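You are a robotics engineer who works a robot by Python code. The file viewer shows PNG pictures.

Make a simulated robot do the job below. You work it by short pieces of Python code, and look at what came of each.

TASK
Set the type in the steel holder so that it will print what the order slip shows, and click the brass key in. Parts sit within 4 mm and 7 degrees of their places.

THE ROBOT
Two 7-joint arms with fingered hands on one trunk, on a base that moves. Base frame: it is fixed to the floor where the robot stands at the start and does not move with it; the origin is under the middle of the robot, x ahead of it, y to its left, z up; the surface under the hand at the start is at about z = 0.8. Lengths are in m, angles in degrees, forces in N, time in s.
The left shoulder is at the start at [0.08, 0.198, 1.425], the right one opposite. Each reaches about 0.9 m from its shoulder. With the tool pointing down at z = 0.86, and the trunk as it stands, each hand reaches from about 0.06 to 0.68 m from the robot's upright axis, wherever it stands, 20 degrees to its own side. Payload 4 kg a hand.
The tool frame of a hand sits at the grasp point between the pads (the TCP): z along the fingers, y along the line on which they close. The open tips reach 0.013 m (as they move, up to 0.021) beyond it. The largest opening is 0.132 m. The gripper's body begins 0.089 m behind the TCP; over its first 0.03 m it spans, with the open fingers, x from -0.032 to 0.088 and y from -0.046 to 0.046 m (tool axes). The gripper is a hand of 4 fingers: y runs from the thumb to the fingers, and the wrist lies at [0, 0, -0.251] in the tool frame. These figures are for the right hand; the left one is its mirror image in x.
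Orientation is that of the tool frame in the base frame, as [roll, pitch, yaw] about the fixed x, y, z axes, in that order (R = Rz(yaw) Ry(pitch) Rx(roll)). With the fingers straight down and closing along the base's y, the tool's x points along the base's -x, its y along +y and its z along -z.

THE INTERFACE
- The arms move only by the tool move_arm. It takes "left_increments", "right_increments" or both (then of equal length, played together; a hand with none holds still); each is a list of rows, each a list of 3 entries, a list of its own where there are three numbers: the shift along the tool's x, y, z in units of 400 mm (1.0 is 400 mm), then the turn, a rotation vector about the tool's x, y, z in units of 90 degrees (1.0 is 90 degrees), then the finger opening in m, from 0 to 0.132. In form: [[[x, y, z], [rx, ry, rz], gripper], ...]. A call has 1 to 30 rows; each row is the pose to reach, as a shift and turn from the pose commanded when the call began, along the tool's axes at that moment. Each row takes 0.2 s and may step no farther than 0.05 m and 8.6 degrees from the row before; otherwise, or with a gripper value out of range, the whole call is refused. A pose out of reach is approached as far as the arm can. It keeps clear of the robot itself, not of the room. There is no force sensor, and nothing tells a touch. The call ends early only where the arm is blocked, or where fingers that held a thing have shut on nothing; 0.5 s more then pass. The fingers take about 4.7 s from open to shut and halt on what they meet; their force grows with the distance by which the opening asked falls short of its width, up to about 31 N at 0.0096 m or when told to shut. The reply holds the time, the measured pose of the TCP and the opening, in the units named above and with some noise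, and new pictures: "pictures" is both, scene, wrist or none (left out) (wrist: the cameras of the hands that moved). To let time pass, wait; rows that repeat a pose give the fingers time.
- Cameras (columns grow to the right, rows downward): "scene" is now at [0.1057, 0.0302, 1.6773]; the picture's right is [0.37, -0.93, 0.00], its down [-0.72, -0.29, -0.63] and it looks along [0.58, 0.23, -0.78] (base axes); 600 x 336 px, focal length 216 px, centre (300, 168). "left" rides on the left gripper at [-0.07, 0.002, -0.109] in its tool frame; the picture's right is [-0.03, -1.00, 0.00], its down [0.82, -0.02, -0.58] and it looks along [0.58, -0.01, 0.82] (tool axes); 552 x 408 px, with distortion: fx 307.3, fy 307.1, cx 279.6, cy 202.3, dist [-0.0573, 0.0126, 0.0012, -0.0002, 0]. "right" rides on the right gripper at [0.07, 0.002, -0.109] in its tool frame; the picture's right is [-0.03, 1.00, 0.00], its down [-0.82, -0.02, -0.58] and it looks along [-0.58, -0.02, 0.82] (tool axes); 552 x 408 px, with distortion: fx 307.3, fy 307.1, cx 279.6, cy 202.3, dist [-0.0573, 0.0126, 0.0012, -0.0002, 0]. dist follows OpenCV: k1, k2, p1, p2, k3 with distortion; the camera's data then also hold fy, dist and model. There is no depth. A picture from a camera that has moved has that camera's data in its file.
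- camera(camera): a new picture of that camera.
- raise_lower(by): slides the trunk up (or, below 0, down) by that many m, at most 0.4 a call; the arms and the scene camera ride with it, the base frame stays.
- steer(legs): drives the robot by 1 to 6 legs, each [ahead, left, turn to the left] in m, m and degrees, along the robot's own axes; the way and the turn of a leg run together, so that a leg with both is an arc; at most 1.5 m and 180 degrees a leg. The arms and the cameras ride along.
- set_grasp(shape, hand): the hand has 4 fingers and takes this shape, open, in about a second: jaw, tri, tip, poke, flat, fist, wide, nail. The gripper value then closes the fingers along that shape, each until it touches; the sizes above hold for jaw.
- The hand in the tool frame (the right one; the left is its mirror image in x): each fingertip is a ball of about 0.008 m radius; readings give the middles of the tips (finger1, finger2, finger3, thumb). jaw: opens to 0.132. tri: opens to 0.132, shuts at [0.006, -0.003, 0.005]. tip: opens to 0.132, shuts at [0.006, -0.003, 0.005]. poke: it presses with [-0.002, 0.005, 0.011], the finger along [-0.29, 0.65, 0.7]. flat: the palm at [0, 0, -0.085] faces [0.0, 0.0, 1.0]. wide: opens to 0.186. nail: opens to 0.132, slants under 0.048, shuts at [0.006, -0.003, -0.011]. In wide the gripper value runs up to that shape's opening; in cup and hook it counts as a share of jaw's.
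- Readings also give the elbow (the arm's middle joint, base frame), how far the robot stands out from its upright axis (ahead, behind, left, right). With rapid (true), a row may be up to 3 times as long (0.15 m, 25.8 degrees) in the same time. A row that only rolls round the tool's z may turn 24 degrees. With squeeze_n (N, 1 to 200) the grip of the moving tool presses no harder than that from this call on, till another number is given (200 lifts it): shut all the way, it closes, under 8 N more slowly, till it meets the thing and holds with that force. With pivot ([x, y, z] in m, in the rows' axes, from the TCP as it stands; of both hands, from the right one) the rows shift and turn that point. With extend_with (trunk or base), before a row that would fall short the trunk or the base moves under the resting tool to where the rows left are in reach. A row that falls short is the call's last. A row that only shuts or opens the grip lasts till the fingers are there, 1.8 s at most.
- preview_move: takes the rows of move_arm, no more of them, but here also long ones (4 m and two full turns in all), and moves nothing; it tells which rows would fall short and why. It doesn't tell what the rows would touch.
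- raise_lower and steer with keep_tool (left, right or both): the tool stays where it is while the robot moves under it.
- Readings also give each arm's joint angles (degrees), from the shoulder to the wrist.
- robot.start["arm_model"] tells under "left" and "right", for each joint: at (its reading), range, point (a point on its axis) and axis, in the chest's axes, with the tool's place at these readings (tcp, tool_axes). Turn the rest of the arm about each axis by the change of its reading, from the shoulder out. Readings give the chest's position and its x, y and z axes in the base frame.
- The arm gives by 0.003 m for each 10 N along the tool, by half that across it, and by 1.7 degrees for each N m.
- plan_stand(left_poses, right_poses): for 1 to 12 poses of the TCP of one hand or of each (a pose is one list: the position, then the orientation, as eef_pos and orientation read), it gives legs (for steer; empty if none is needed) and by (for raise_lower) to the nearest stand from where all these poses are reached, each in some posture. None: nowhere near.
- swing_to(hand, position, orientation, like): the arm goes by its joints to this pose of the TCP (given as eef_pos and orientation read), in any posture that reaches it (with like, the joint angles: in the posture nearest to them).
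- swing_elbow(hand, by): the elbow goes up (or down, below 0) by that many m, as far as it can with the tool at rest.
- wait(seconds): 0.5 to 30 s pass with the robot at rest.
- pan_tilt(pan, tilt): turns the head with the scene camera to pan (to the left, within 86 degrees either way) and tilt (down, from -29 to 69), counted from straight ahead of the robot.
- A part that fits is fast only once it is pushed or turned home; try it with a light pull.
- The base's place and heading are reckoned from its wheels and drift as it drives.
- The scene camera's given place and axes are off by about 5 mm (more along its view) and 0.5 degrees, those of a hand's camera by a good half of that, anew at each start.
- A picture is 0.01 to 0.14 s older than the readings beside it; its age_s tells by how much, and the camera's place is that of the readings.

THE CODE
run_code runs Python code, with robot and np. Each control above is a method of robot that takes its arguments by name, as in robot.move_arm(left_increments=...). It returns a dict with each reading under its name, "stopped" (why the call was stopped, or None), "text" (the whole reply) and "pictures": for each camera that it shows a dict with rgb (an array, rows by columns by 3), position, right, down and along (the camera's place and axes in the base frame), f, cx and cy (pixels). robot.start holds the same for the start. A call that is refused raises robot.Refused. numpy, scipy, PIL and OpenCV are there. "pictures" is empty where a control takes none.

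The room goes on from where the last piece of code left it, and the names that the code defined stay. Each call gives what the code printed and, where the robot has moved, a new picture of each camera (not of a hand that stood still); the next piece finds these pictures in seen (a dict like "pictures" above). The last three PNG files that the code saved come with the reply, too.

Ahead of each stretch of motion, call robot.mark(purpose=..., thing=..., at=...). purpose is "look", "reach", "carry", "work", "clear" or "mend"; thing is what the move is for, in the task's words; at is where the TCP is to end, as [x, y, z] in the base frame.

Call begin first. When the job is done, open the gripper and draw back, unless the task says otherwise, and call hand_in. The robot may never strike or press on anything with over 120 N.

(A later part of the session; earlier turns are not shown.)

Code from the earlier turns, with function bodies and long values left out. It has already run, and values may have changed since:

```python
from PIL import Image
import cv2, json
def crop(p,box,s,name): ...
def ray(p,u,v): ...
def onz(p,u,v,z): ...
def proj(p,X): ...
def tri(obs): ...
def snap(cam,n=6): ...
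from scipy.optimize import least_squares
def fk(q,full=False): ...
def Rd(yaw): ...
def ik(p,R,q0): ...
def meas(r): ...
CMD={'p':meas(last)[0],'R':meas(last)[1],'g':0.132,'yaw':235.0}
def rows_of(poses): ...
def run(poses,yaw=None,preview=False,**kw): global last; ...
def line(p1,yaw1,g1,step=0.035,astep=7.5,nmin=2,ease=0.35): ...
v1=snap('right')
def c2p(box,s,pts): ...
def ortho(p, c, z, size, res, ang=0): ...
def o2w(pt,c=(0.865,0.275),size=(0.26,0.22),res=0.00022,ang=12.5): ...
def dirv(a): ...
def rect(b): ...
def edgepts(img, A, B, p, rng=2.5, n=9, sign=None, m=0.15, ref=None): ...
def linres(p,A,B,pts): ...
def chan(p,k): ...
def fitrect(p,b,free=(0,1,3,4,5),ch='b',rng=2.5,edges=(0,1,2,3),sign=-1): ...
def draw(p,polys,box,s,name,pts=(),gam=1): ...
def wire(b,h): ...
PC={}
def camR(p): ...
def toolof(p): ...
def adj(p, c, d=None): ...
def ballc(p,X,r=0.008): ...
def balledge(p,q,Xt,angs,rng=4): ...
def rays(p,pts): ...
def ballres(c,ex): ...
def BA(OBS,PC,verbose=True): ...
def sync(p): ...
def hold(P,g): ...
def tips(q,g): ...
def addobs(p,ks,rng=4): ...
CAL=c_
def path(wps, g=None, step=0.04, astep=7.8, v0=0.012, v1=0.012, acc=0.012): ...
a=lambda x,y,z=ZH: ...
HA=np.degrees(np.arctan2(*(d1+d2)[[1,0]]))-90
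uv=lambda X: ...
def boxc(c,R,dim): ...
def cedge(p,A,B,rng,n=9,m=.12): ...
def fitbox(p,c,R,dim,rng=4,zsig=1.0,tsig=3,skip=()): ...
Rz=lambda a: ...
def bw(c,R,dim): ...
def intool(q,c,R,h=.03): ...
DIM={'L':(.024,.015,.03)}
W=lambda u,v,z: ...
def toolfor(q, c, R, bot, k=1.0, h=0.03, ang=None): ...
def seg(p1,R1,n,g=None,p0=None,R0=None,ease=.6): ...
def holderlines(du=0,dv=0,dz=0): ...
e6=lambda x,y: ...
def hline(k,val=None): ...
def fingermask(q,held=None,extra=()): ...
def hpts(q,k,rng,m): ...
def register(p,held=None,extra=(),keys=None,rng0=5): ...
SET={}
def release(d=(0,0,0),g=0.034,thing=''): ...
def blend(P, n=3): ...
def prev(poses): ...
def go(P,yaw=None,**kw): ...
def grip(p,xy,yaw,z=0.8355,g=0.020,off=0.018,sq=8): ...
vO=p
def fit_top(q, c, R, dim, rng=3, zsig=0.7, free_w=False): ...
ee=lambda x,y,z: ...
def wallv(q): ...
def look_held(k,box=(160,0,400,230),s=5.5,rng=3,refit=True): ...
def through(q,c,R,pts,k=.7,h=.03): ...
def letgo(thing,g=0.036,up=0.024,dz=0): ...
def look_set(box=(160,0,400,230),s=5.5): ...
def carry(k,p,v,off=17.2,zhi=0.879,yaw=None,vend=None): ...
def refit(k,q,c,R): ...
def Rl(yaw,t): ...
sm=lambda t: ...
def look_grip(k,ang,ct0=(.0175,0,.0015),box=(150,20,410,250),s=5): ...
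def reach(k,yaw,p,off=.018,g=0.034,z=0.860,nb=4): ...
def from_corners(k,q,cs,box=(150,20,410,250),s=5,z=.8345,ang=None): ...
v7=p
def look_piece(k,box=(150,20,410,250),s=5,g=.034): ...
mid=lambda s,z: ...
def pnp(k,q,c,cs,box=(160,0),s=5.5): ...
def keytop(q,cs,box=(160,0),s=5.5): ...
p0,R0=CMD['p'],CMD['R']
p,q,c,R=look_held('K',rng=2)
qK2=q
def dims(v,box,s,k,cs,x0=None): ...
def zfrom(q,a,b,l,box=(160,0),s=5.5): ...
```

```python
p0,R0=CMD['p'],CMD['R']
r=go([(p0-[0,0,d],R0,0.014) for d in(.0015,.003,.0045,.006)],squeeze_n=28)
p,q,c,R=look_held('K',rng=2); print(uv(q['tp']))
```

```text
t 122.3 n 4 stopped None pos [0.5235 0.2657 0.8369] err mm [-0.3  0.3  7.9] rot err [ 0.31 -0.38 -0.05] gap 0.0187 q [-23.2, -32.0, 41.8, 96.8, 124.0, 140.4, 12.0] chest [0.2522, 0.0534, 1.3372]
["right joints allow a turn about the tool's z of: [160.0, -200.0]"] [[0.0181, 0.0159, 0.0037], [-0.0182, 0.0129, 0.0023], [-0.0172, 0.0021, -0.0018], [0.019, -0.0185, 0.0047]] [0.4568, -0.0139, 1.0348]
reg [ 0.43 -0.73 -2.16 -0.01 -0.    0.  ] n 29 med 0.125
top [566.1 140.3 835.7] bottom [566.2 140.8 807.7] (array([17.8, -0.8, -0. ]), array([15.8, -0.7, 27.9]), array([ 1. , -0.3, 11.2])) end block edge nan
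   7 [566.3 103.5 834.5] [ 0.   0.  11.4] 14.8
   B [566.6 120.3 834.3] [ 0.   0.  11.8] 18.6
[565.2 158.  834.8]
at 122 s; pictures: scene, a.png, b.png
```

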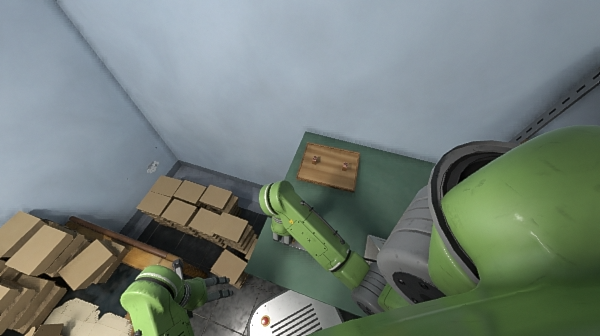

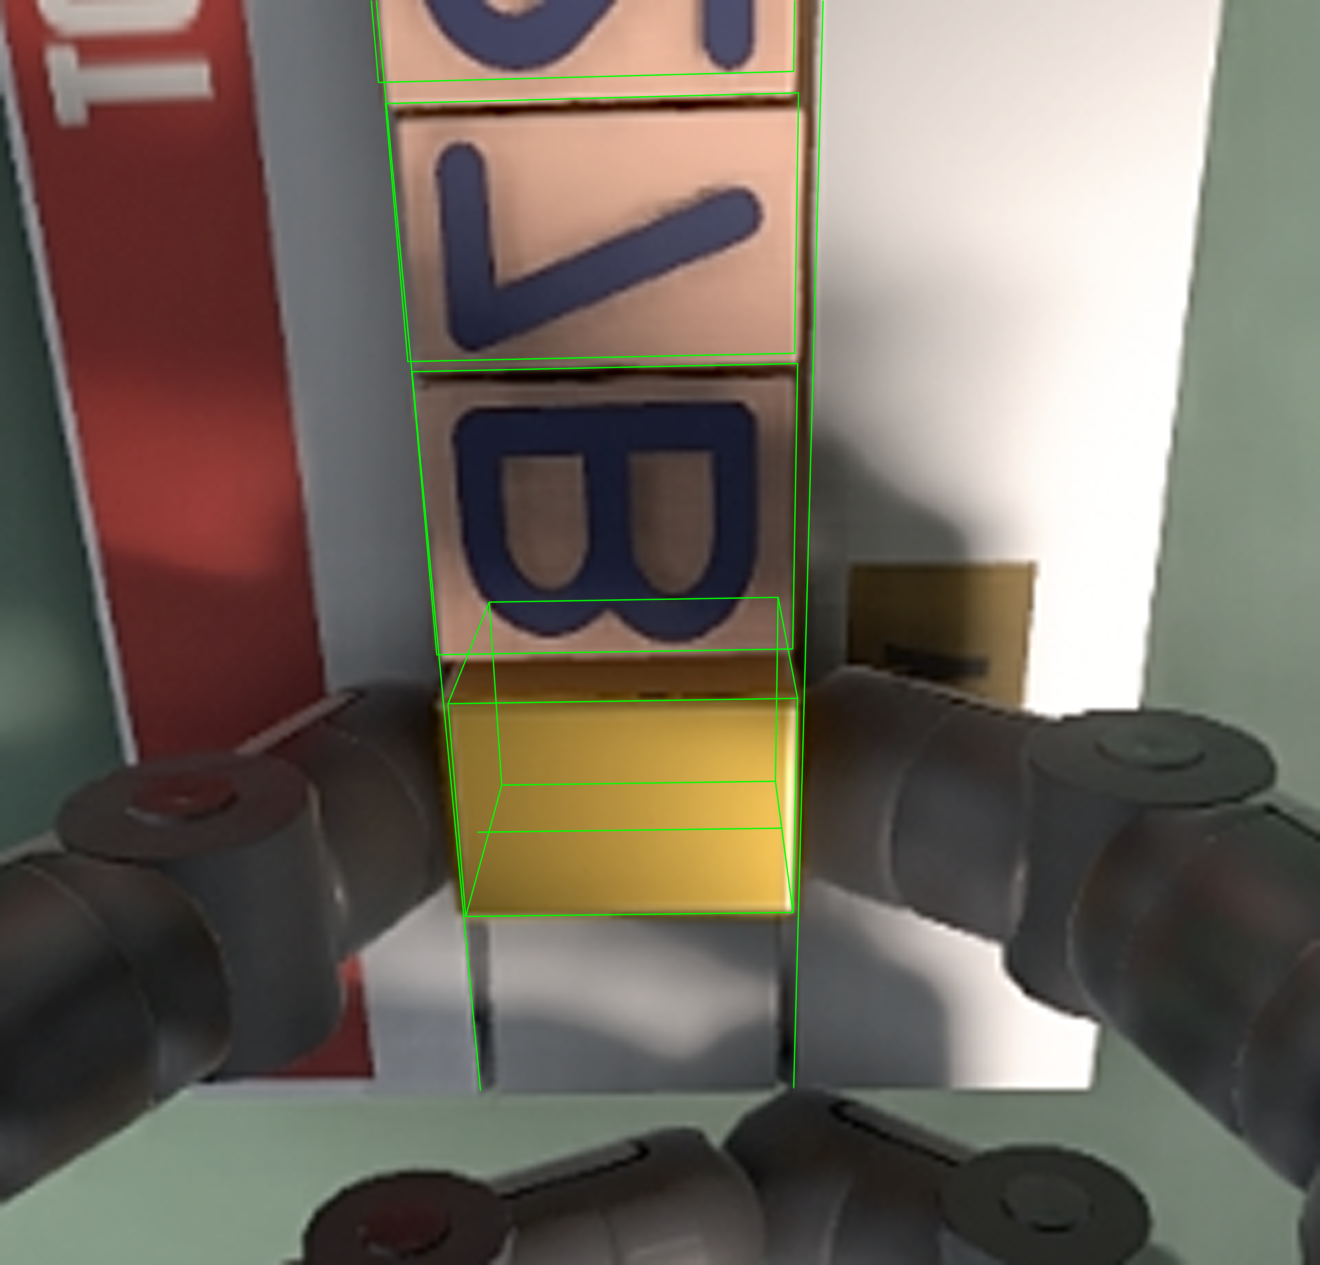

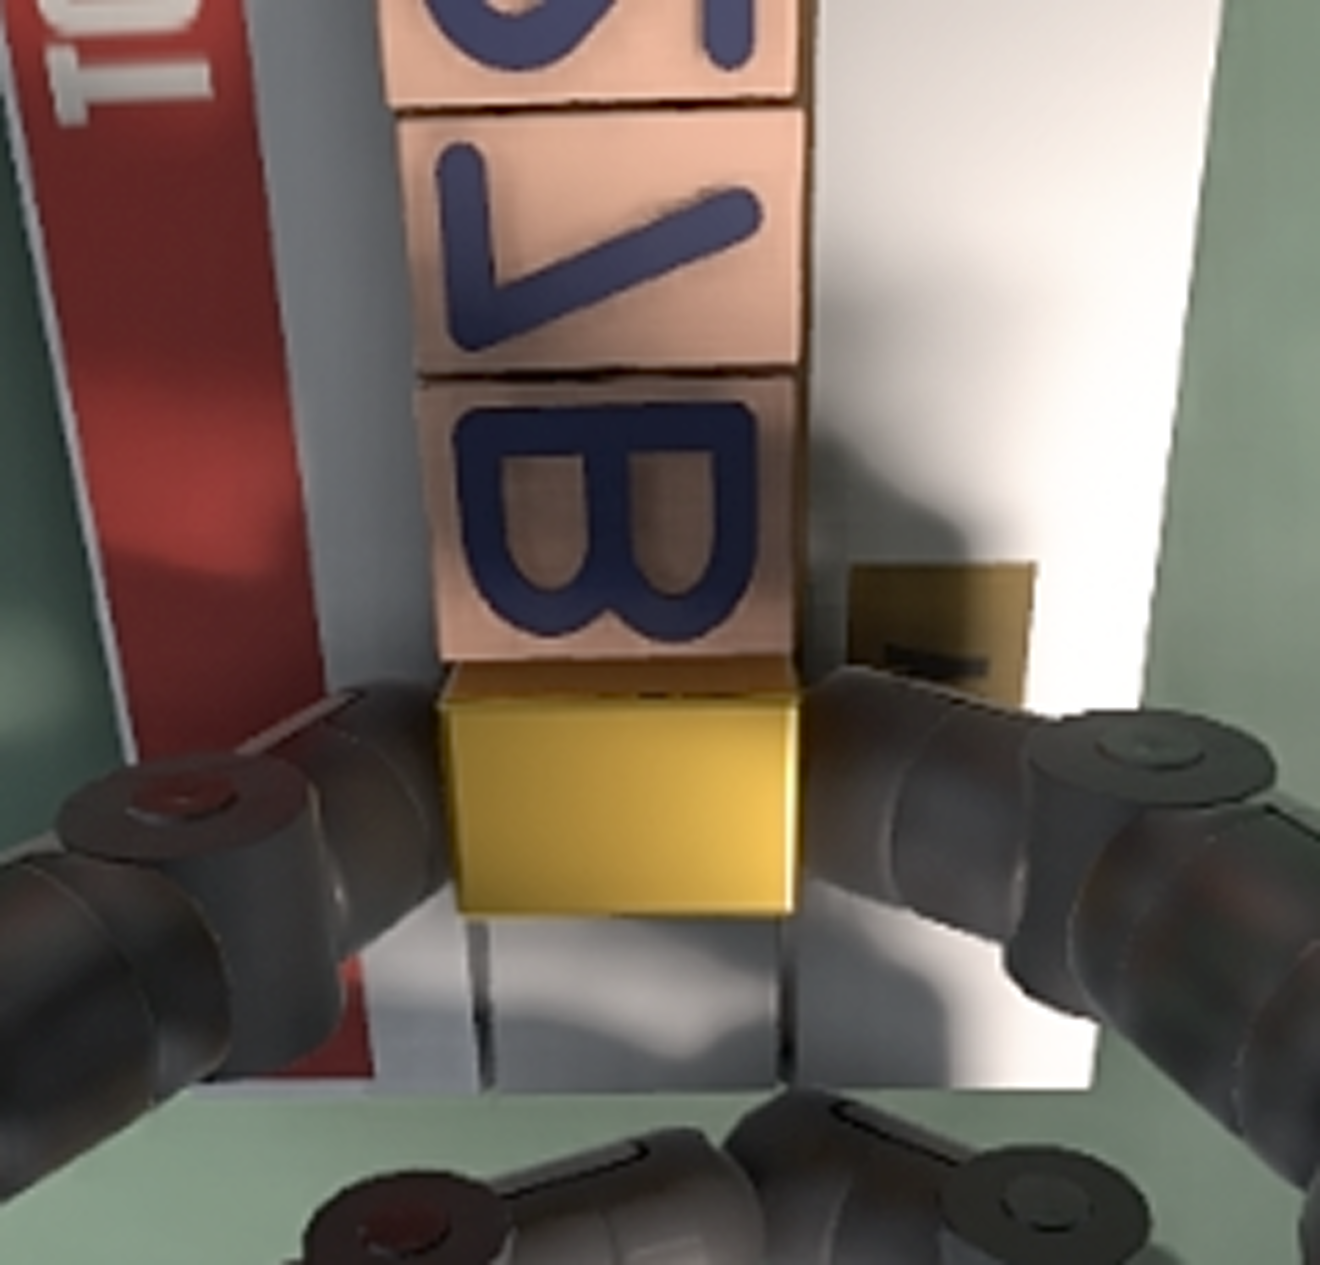

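```python
pK3=p
p0,R0=CMD['p'],CMD['R']
r=go([(p0+[0,0,d],R0,0.0205) for d in(.005,.010,.0135,.016,.0175,.0187)],squeeze_n=6)
p,q,c,R=look_held('K',rng=2); print(uv(q['tp']))
```

```text
t 124.6 n 6 stopped None pos [0.5247 0.2658 0.8405] err mm [  1.2   0.4 -13. ] rot err [-0.28  0.45 -0.47] gap 0.0208 q [-22.6, -32.8, 43.4, 96.7, 122.9, 142.3, 10.5] chest [0.2531, 0.0563, 1.3363]
["right joints allow a turn about the tool's z of: [170.0, -200.0]"] [[0.0186, 0.0176, 0.0051], [-0.0179, 0.0138, 0.005], [-0.0174, 0.0011, -0.0029], [0.0193, -0.0185, 0.0056]] [0.458, -0.0152, 1.0336]
reg [ 0.57  0.28 -1.27 -0.02 -0.   -0.02] n 33 med 0.195
top [568.7 140.2 839.6] bottom [568.5 140.5 811.6] (array([17.4, -1.2,  0.9]), array([15.4, -1. , 28.8]), array([ 0.7,  0.2, 10. ])) end block edge nan
   7 [566.4 103.5 834.5] [ 0.   0.  11.2] 14.8
   B [566.5 120.2 834.4] [ 0.   0.  11.3] 18.5
[567.5 157.6 839.4]
at 125 s; pictures: scene, right, a.png, b.png
```

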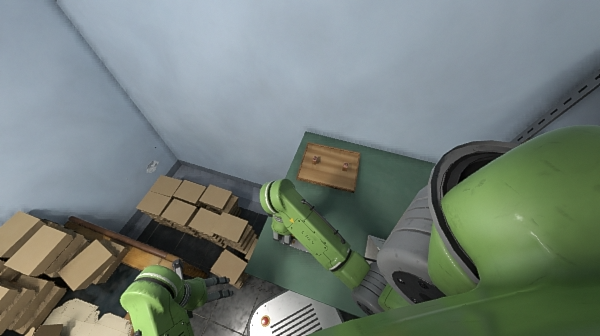

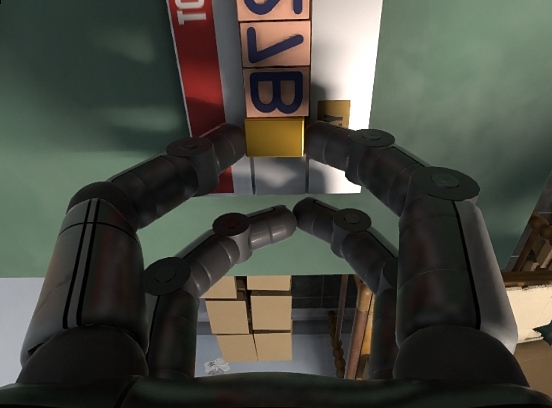

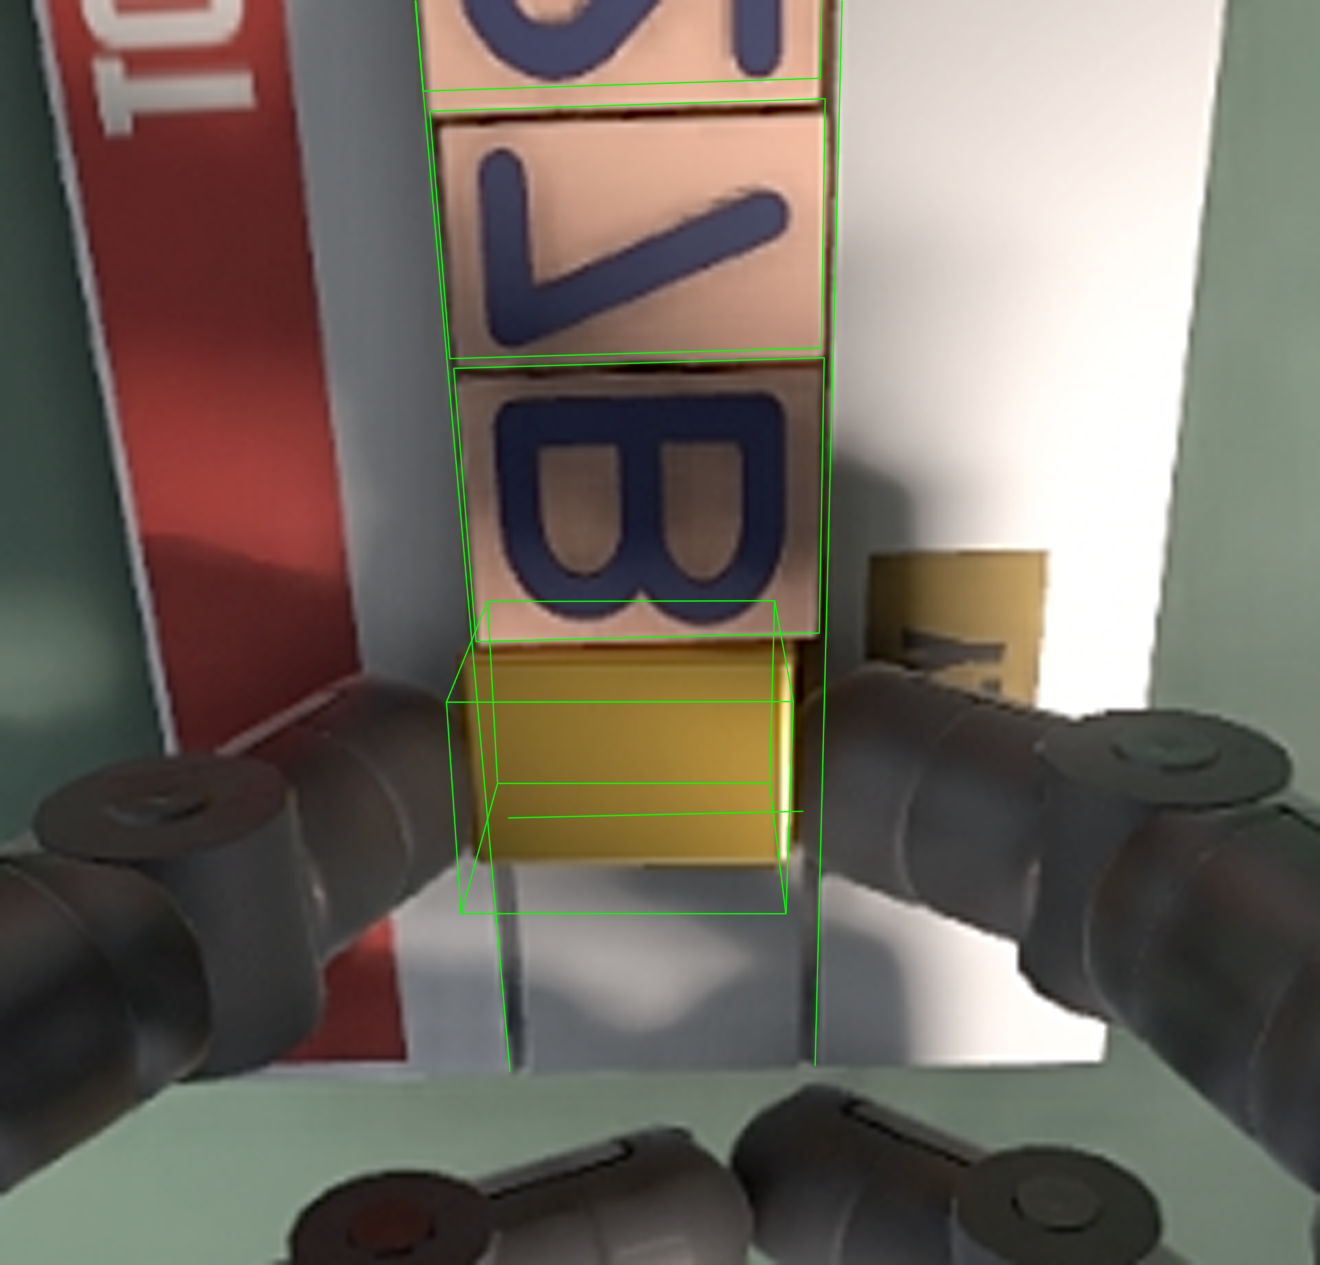

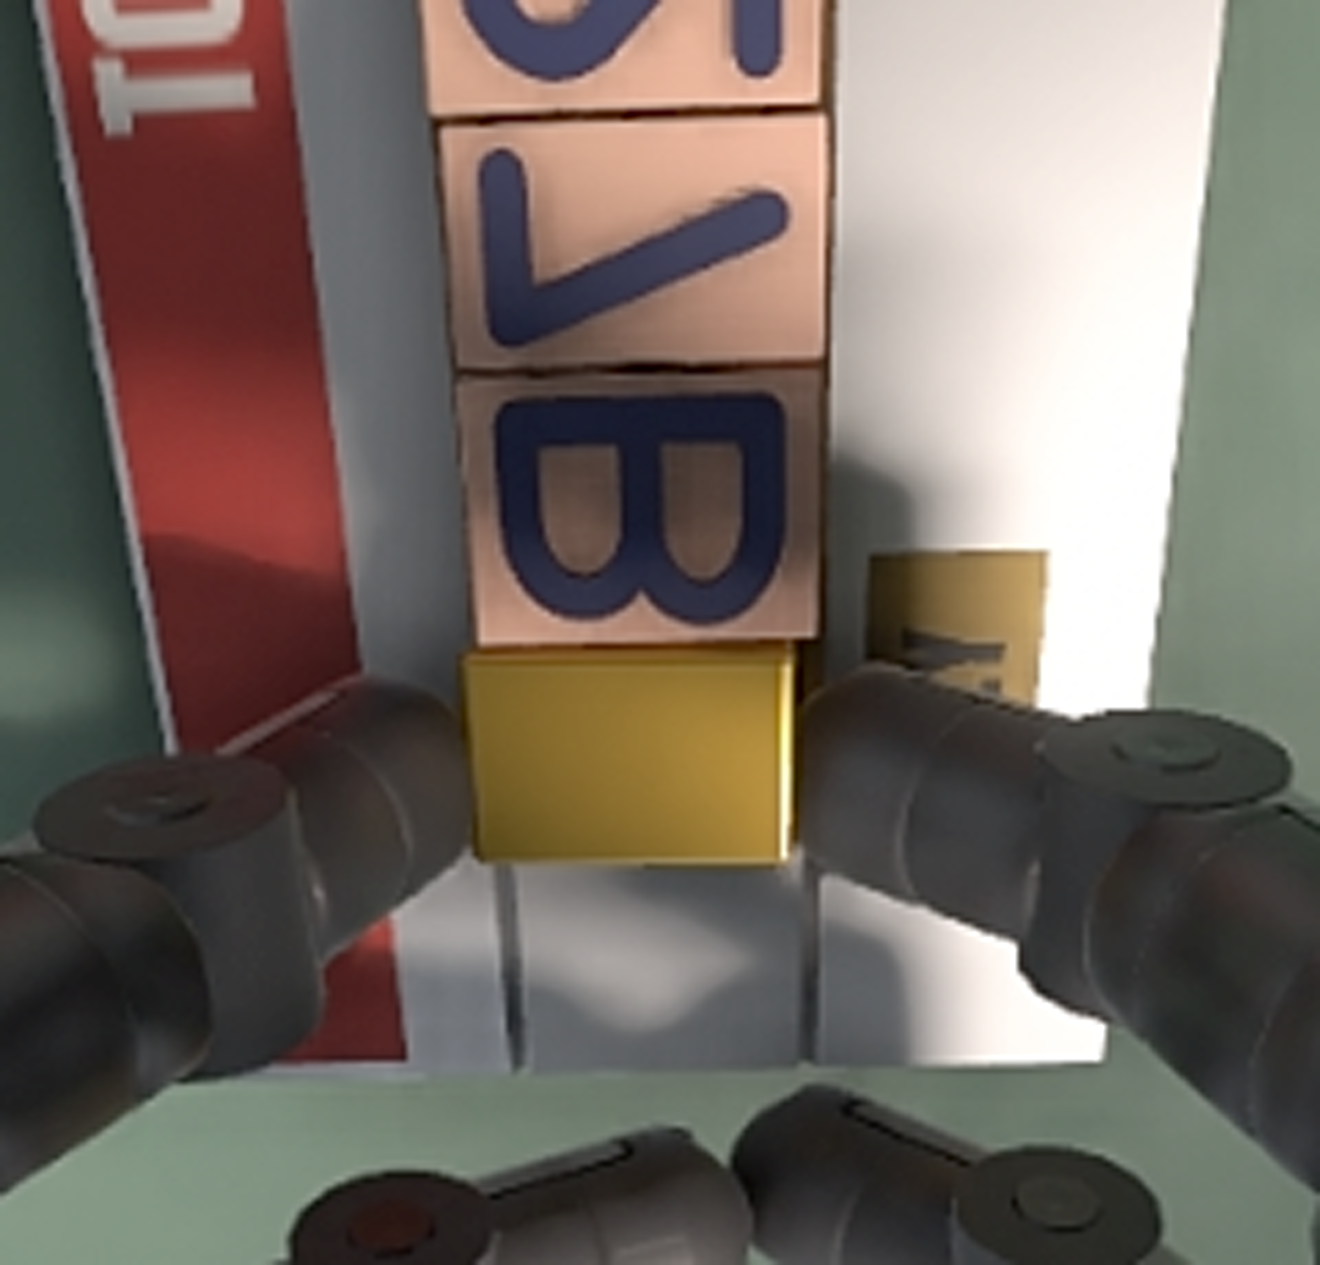

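```python
pK4=p
keytop(q,[(462,652),(798,648),(476,864),(792,868)])
Rv=Rd(HA+270); t0=W(567.4,157.7,851)
robot.mark(purpose="work",thing="brass key",at=[float(x) for x in W(567.4,157.7,845)])
r=go(seg(t0,Rv,3,g=0.0205)+[(t0,Rv,0.0)],HA+270,squeeze_n=20)
SET['K']=(W(567.5,139.7,833.5),Rz(HA))
p,q=look_set(box=(160,20,400,250)); CMD['p'],CMD['R']=q['tp'],q['tR']
```

```text
key top [567.9 137.9 835.6] tcp [567.5 157.6 839.4]
t 127.9 n 4 stopped None pos [0.5242 0.2644 0.8538] err mm [-1.5 -1.1  2.8] rot err [-0.16 -0.23 -0.37] gap 0.0 q [-21.5, -34.8, 43.6, 100.8, 124.8, 141.5, 10.5] chest [0.2537, 0.0552, 1.3365]
["right joints allow a turn about the tool's z of: [170.0, -200.0]"] [[0.0175, 0.0087, 0.0064], [-0.018, 0.0067, 0.0051], [-0.0179, -0.0053, 0.0061], [0.0188, -0.0056, 0.0061]] [0.4521, -0.0254, 1.0372]
reg [ 1.16 -0.27 -0.81 -0.02 -0.   -0.02] n 42 med 0.135
[567.3 156.6 852.6]
at 128 s; pictures: scene, right, a.png
```

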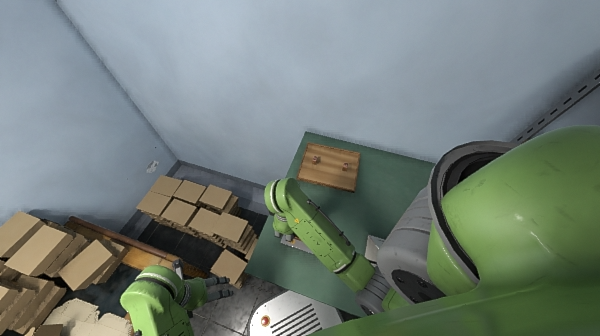

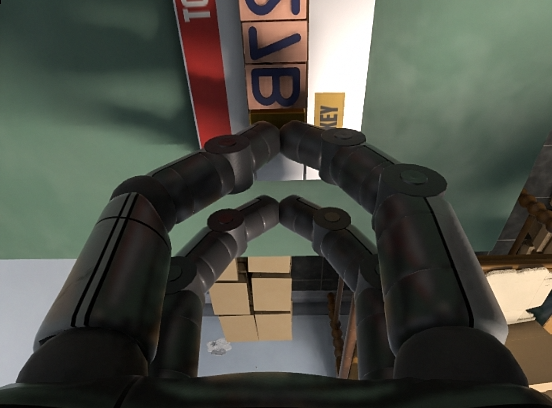

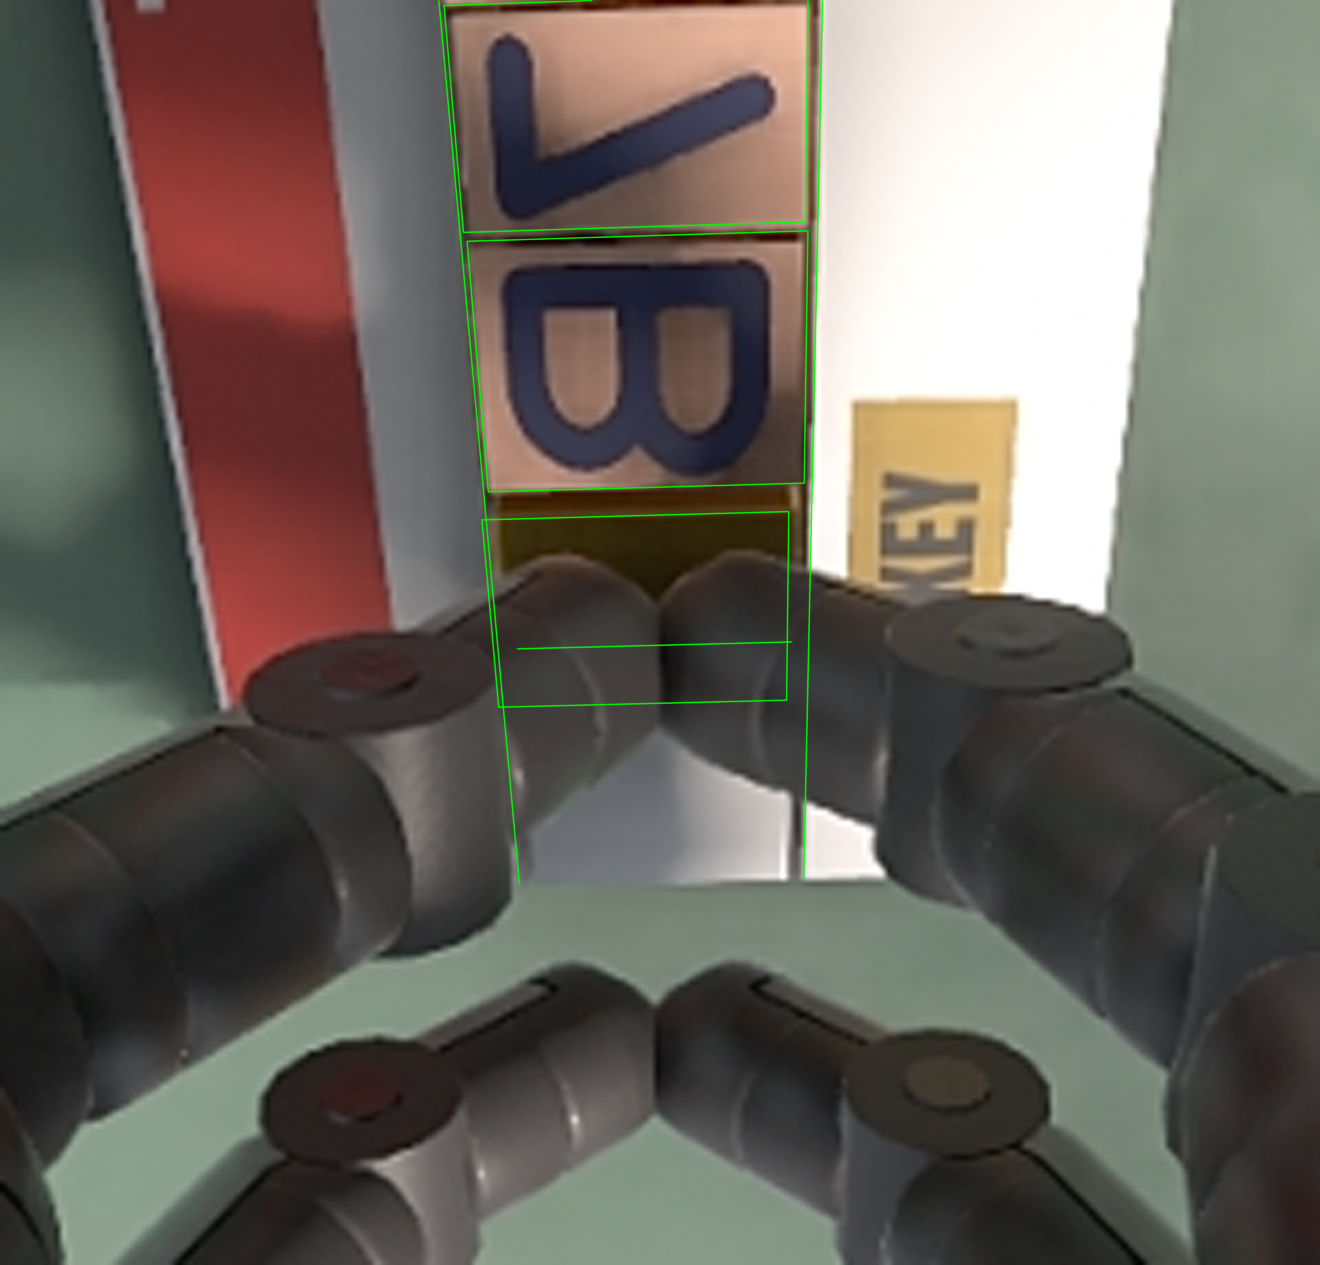

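```python
pK5=p
r=go([(W(568,157.9,z),Rv,0.0) for z in(849,846,843,840,837.5,835)])
cmd=dict(CMD)
p,q=look_set(box=(160,20,400,250)); draw(q,[],(210,70,350,180),8,'b.png',gam=.55)
```

```text
t 129.6 n 6 stopped None pos [0.5255 0.2675 0.8507] err mm [-0.7  1.7 15.7] rot err [-0.08 -0.63  0.04] gap 0.0 q [-21.5, -33.3, 42.4, 99.9, 125.2, 140.4, 10.8] chest [0.2513, 0.0503, 1.3363]
["right joints allow a turn about the tool's z of: [160.0, -200.0]"] [[0.0183, 0.0075, 0.0029], [-0.0173, 0.0046, 0.0053], [-0.0176, -0.0049, 0.005], [0.019, -0.0025, 0.0034]] [0.4565, -0.0226, 1.0357]
reg [ 0.97 -0.17 -1.13 -0.02  0.   -0.01] n 40 med 0.13
[569.1 158.7 849.6]
at 130 s; pictures: scene, a.png, b.png
```

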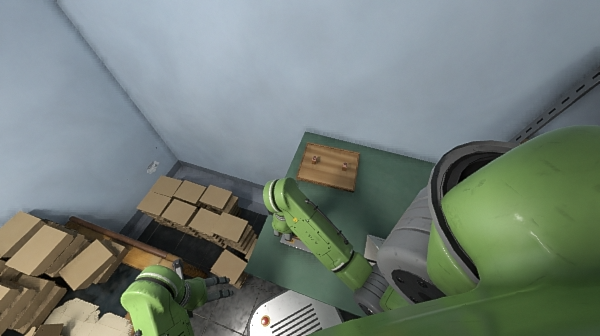

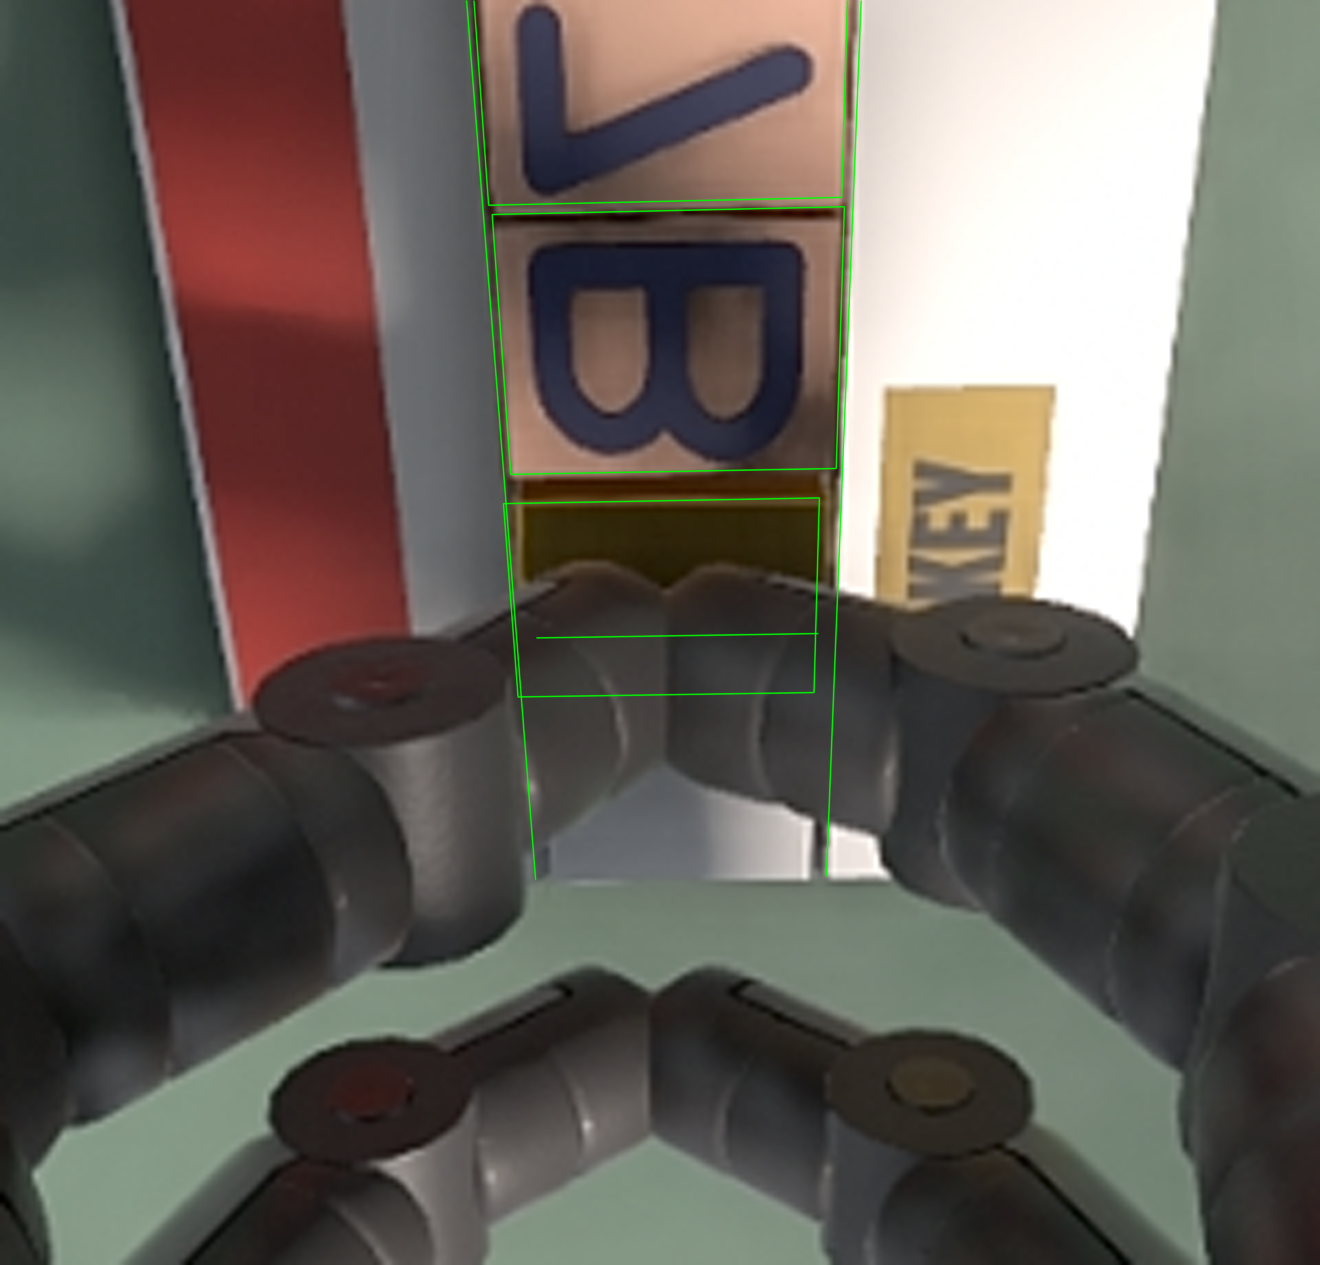

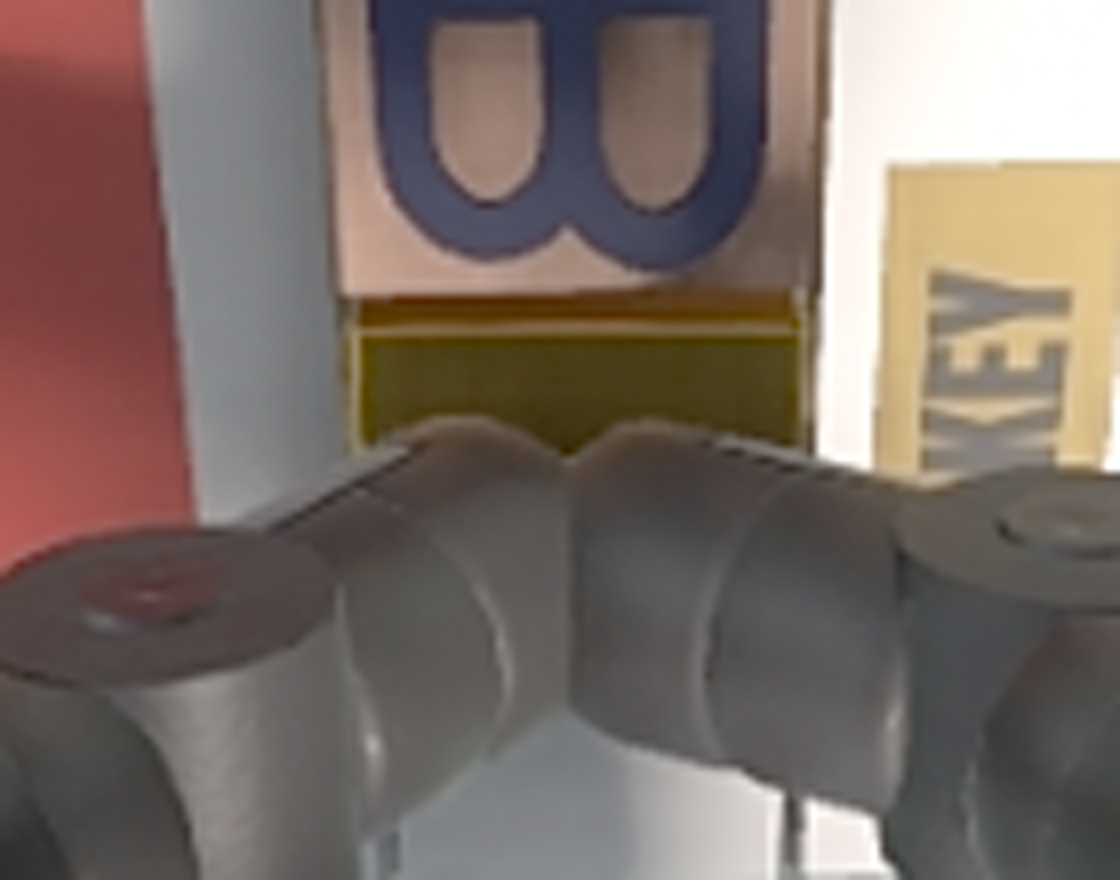

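```python
pK6=p
P=[(W(567.6,157.5,z),Rv,0.0) for z in(842,849,854)]+[(W(567.3,157,855),Rv,0.032)]+[(W(567,157,855),Rv,0.032)]
r=go(P[:-1]+[P[-2]])
r=go([(W(567,157,z),Rv,0.032) for z in(850,843,838)]+[(W(567,157,838),Rv,0.021)],squeeze_n=6)
p,q=look_set(box=(160,20,400,250)); pK7=p; draw(q,[],(210,70,350,180),8,'b.png',gam=.65)
```

```text
t 131.1 n 5 stopped None pos [0.5255 0.2657 0.8537] err mm [-0.2  0.9 -1.3] rot err [0.1  0.02 0.13] gap 0.0306 q [-21.1, -34.8, 43.4, 101.2, 125.3, 141.2, 9.9] chest [0.2546, 0.0547, 1.3358]
["right joints allow a turn about the tool's z of: [170.0, -200.0]"] [[0.0179, 0.0231, 0.0054], [-0.0176, 0.0234, 0.0049], [-0.0179, -0.0228, 0.0049], [0.0189, -0.0237, 0.0046]] [0.4572, -0.0228, 1.0407]
t 133.1 n 4 stopped None pos [0.5243 0.2668 0.838 ] err mm [-1.1  2.1  0. ] rot err [0.08 0.12 0.13] gap 0.0207 q [-21.4, -33.2, 39.5, 101.2, 128.5, 136.8, 13.4] chest [0.2543, 0.0545, 1.3358]
["right joints allow a turn about the tool's z of: [160.0, -200.0]"] [[0.018, 0.018, 0.0054], [-0.0178, 0.0087, 0.0022], [-0.0175, -0.0084, 0.0016], [0.019, -0.018, 0.0041]] [0.4515, -0.0266, 1.0343]
reg [ 1.16 -0.29 -1.62 -0.03 -0.   -0.02] n 38 med 0.145
[567.1 157.9 836.2]
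at 133 s; pictures: scene, right, a.png, b.png
```

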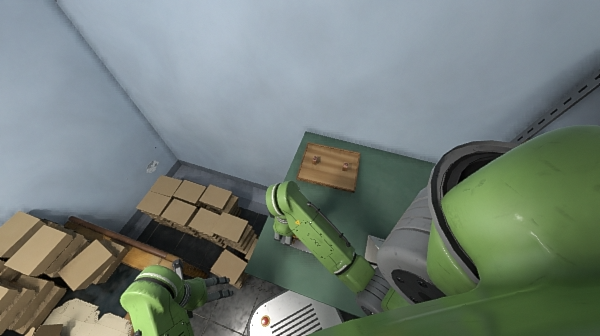

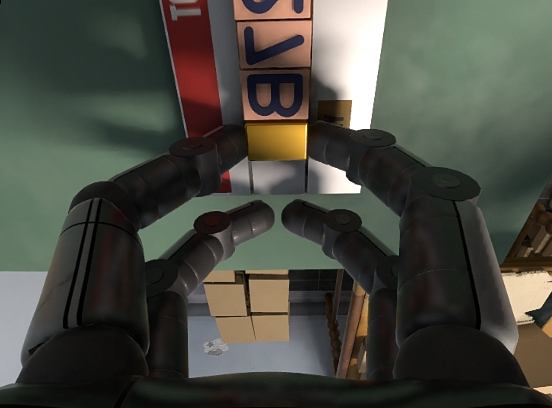

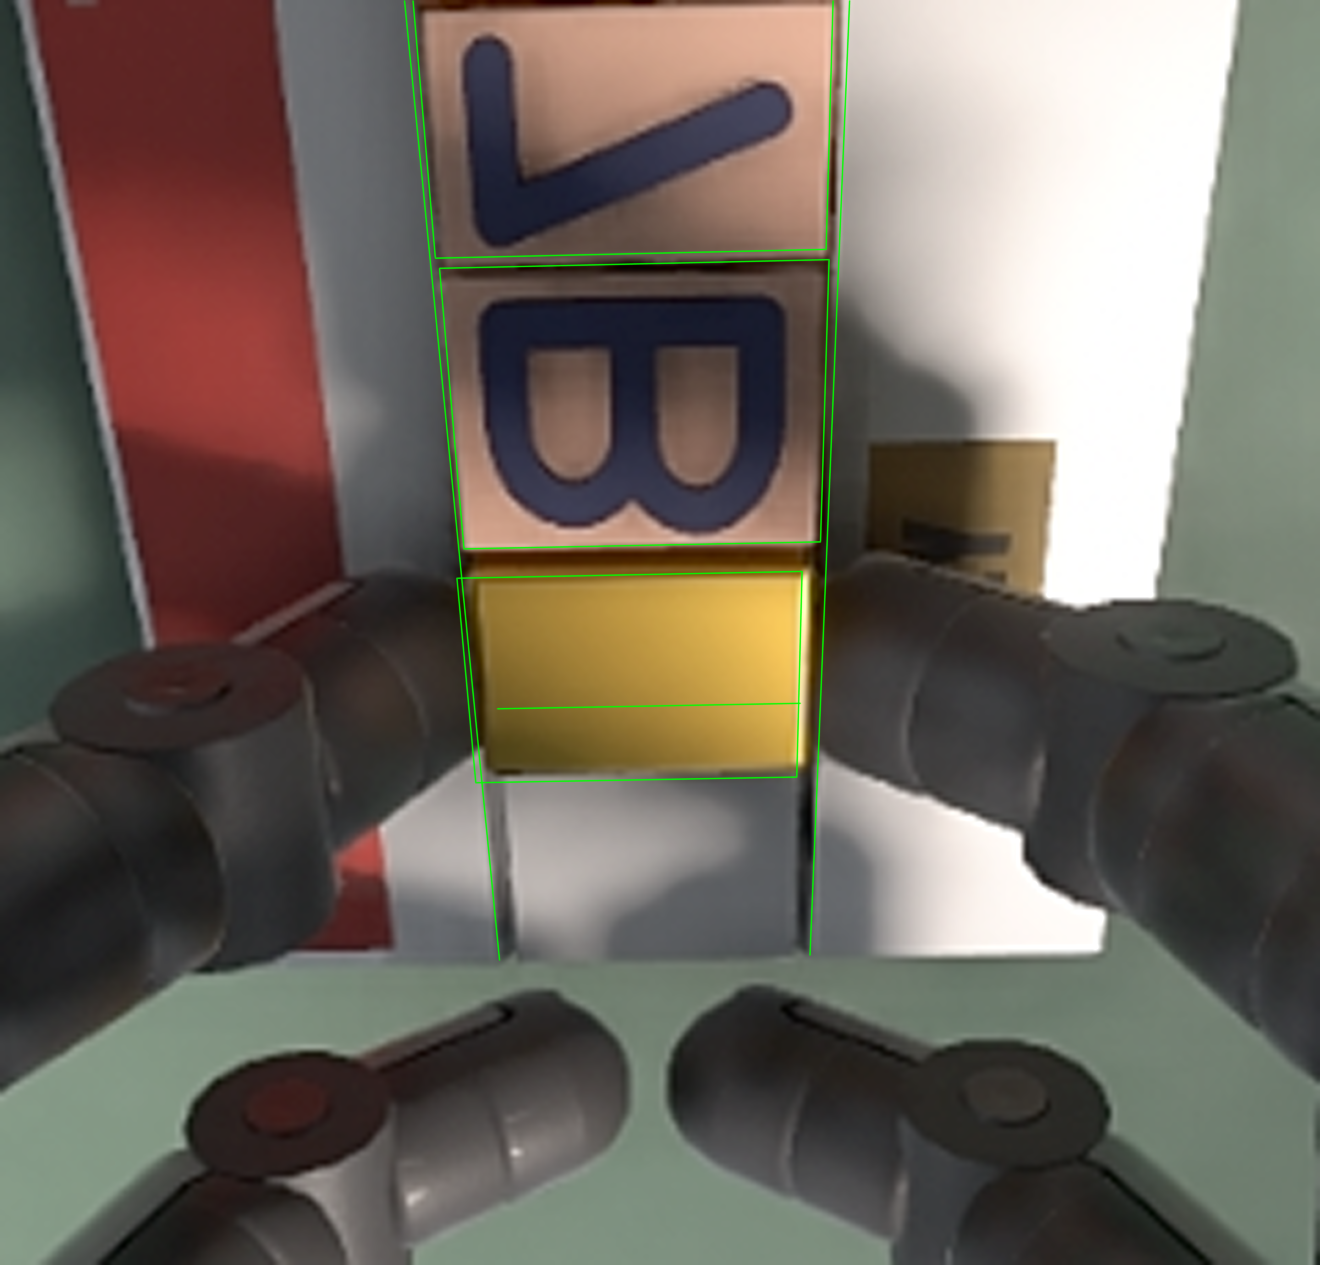

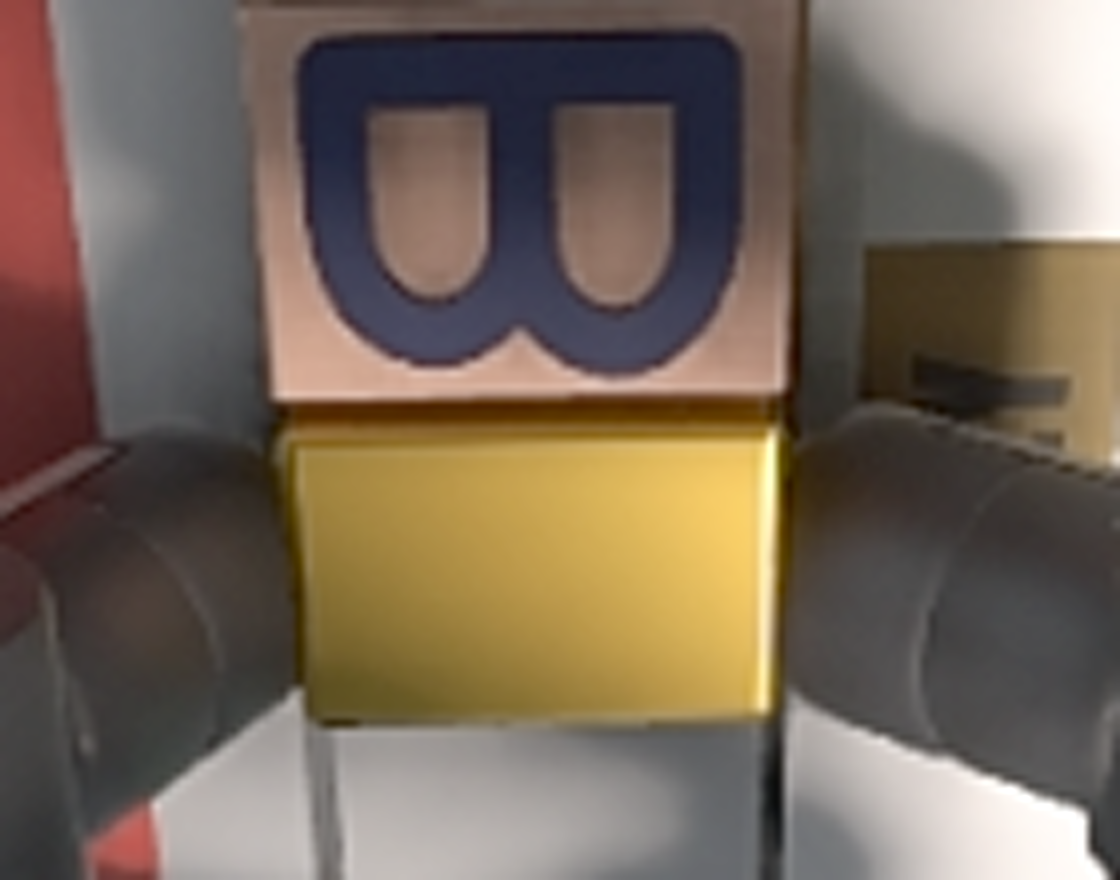

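```python
r=go([(W(567,157,z),Rv,0.021) for z in(839.2,840.4,841.5)])
p,q=look_set(box=(160,20,400,250)); pK8=p
A=[cv2.resize((255*(x['rgb'][70:205,210:350]/255)**.65).astype(np.uint8),None,fx=6,fy=6,interpolation=cv2.INTER_CUBIC) for x in(pK7,pK8)]
Image.fromarray(np.hstack(A)).save('b.png')
for x in(pK7,pK8):
    col=x['f32'][110:175,262:292].mean(1); gr=np.linalg.norm(np.gradient(col,axis=0),axis=1)
    print([(i+110,int(gr[i])) for i in range(1,64) if gr[i]>gr[i-1] and gr[i]>=gr[i+1] and gr[i]>12])
```

```text
t 134.2 n 3 stopped None pos [0.5238 0.2664 0.8416] err mm [-1.6  1.7  0.1] rot err [0.1  0.02 0.13] gap 0.0215 q [-21.4, -33.5, 40.2, 101.2, 127.8, 137.7, 12.8] chest [0.2544, 0.0545, 1.3358]
["right joints allow a turn about the tool's z of: [170.0, -200.0]"] [[0.018, 0.0199, 0.0056], [-0.0183, 0.0168, 0.0055], [-0.0177, -0.0156, 0.0058], [0.0185, -0.0181, 0.0045]] [0.4553, -0.0277, 1.0324]
reg [ 0.31 -0.39 -2.72  0.01  0.02 -0.03] n 47 med 0.195
[567.1 158.2 838.5]
[(116, 54), (119, 114), (122, 32), (125, 50), (161, 18)]
[(113, 47), (116, 113), (119, 43), (122, 48), (156, 64)]
at 134 s; pictures: scene, right, a.png, b.png
```

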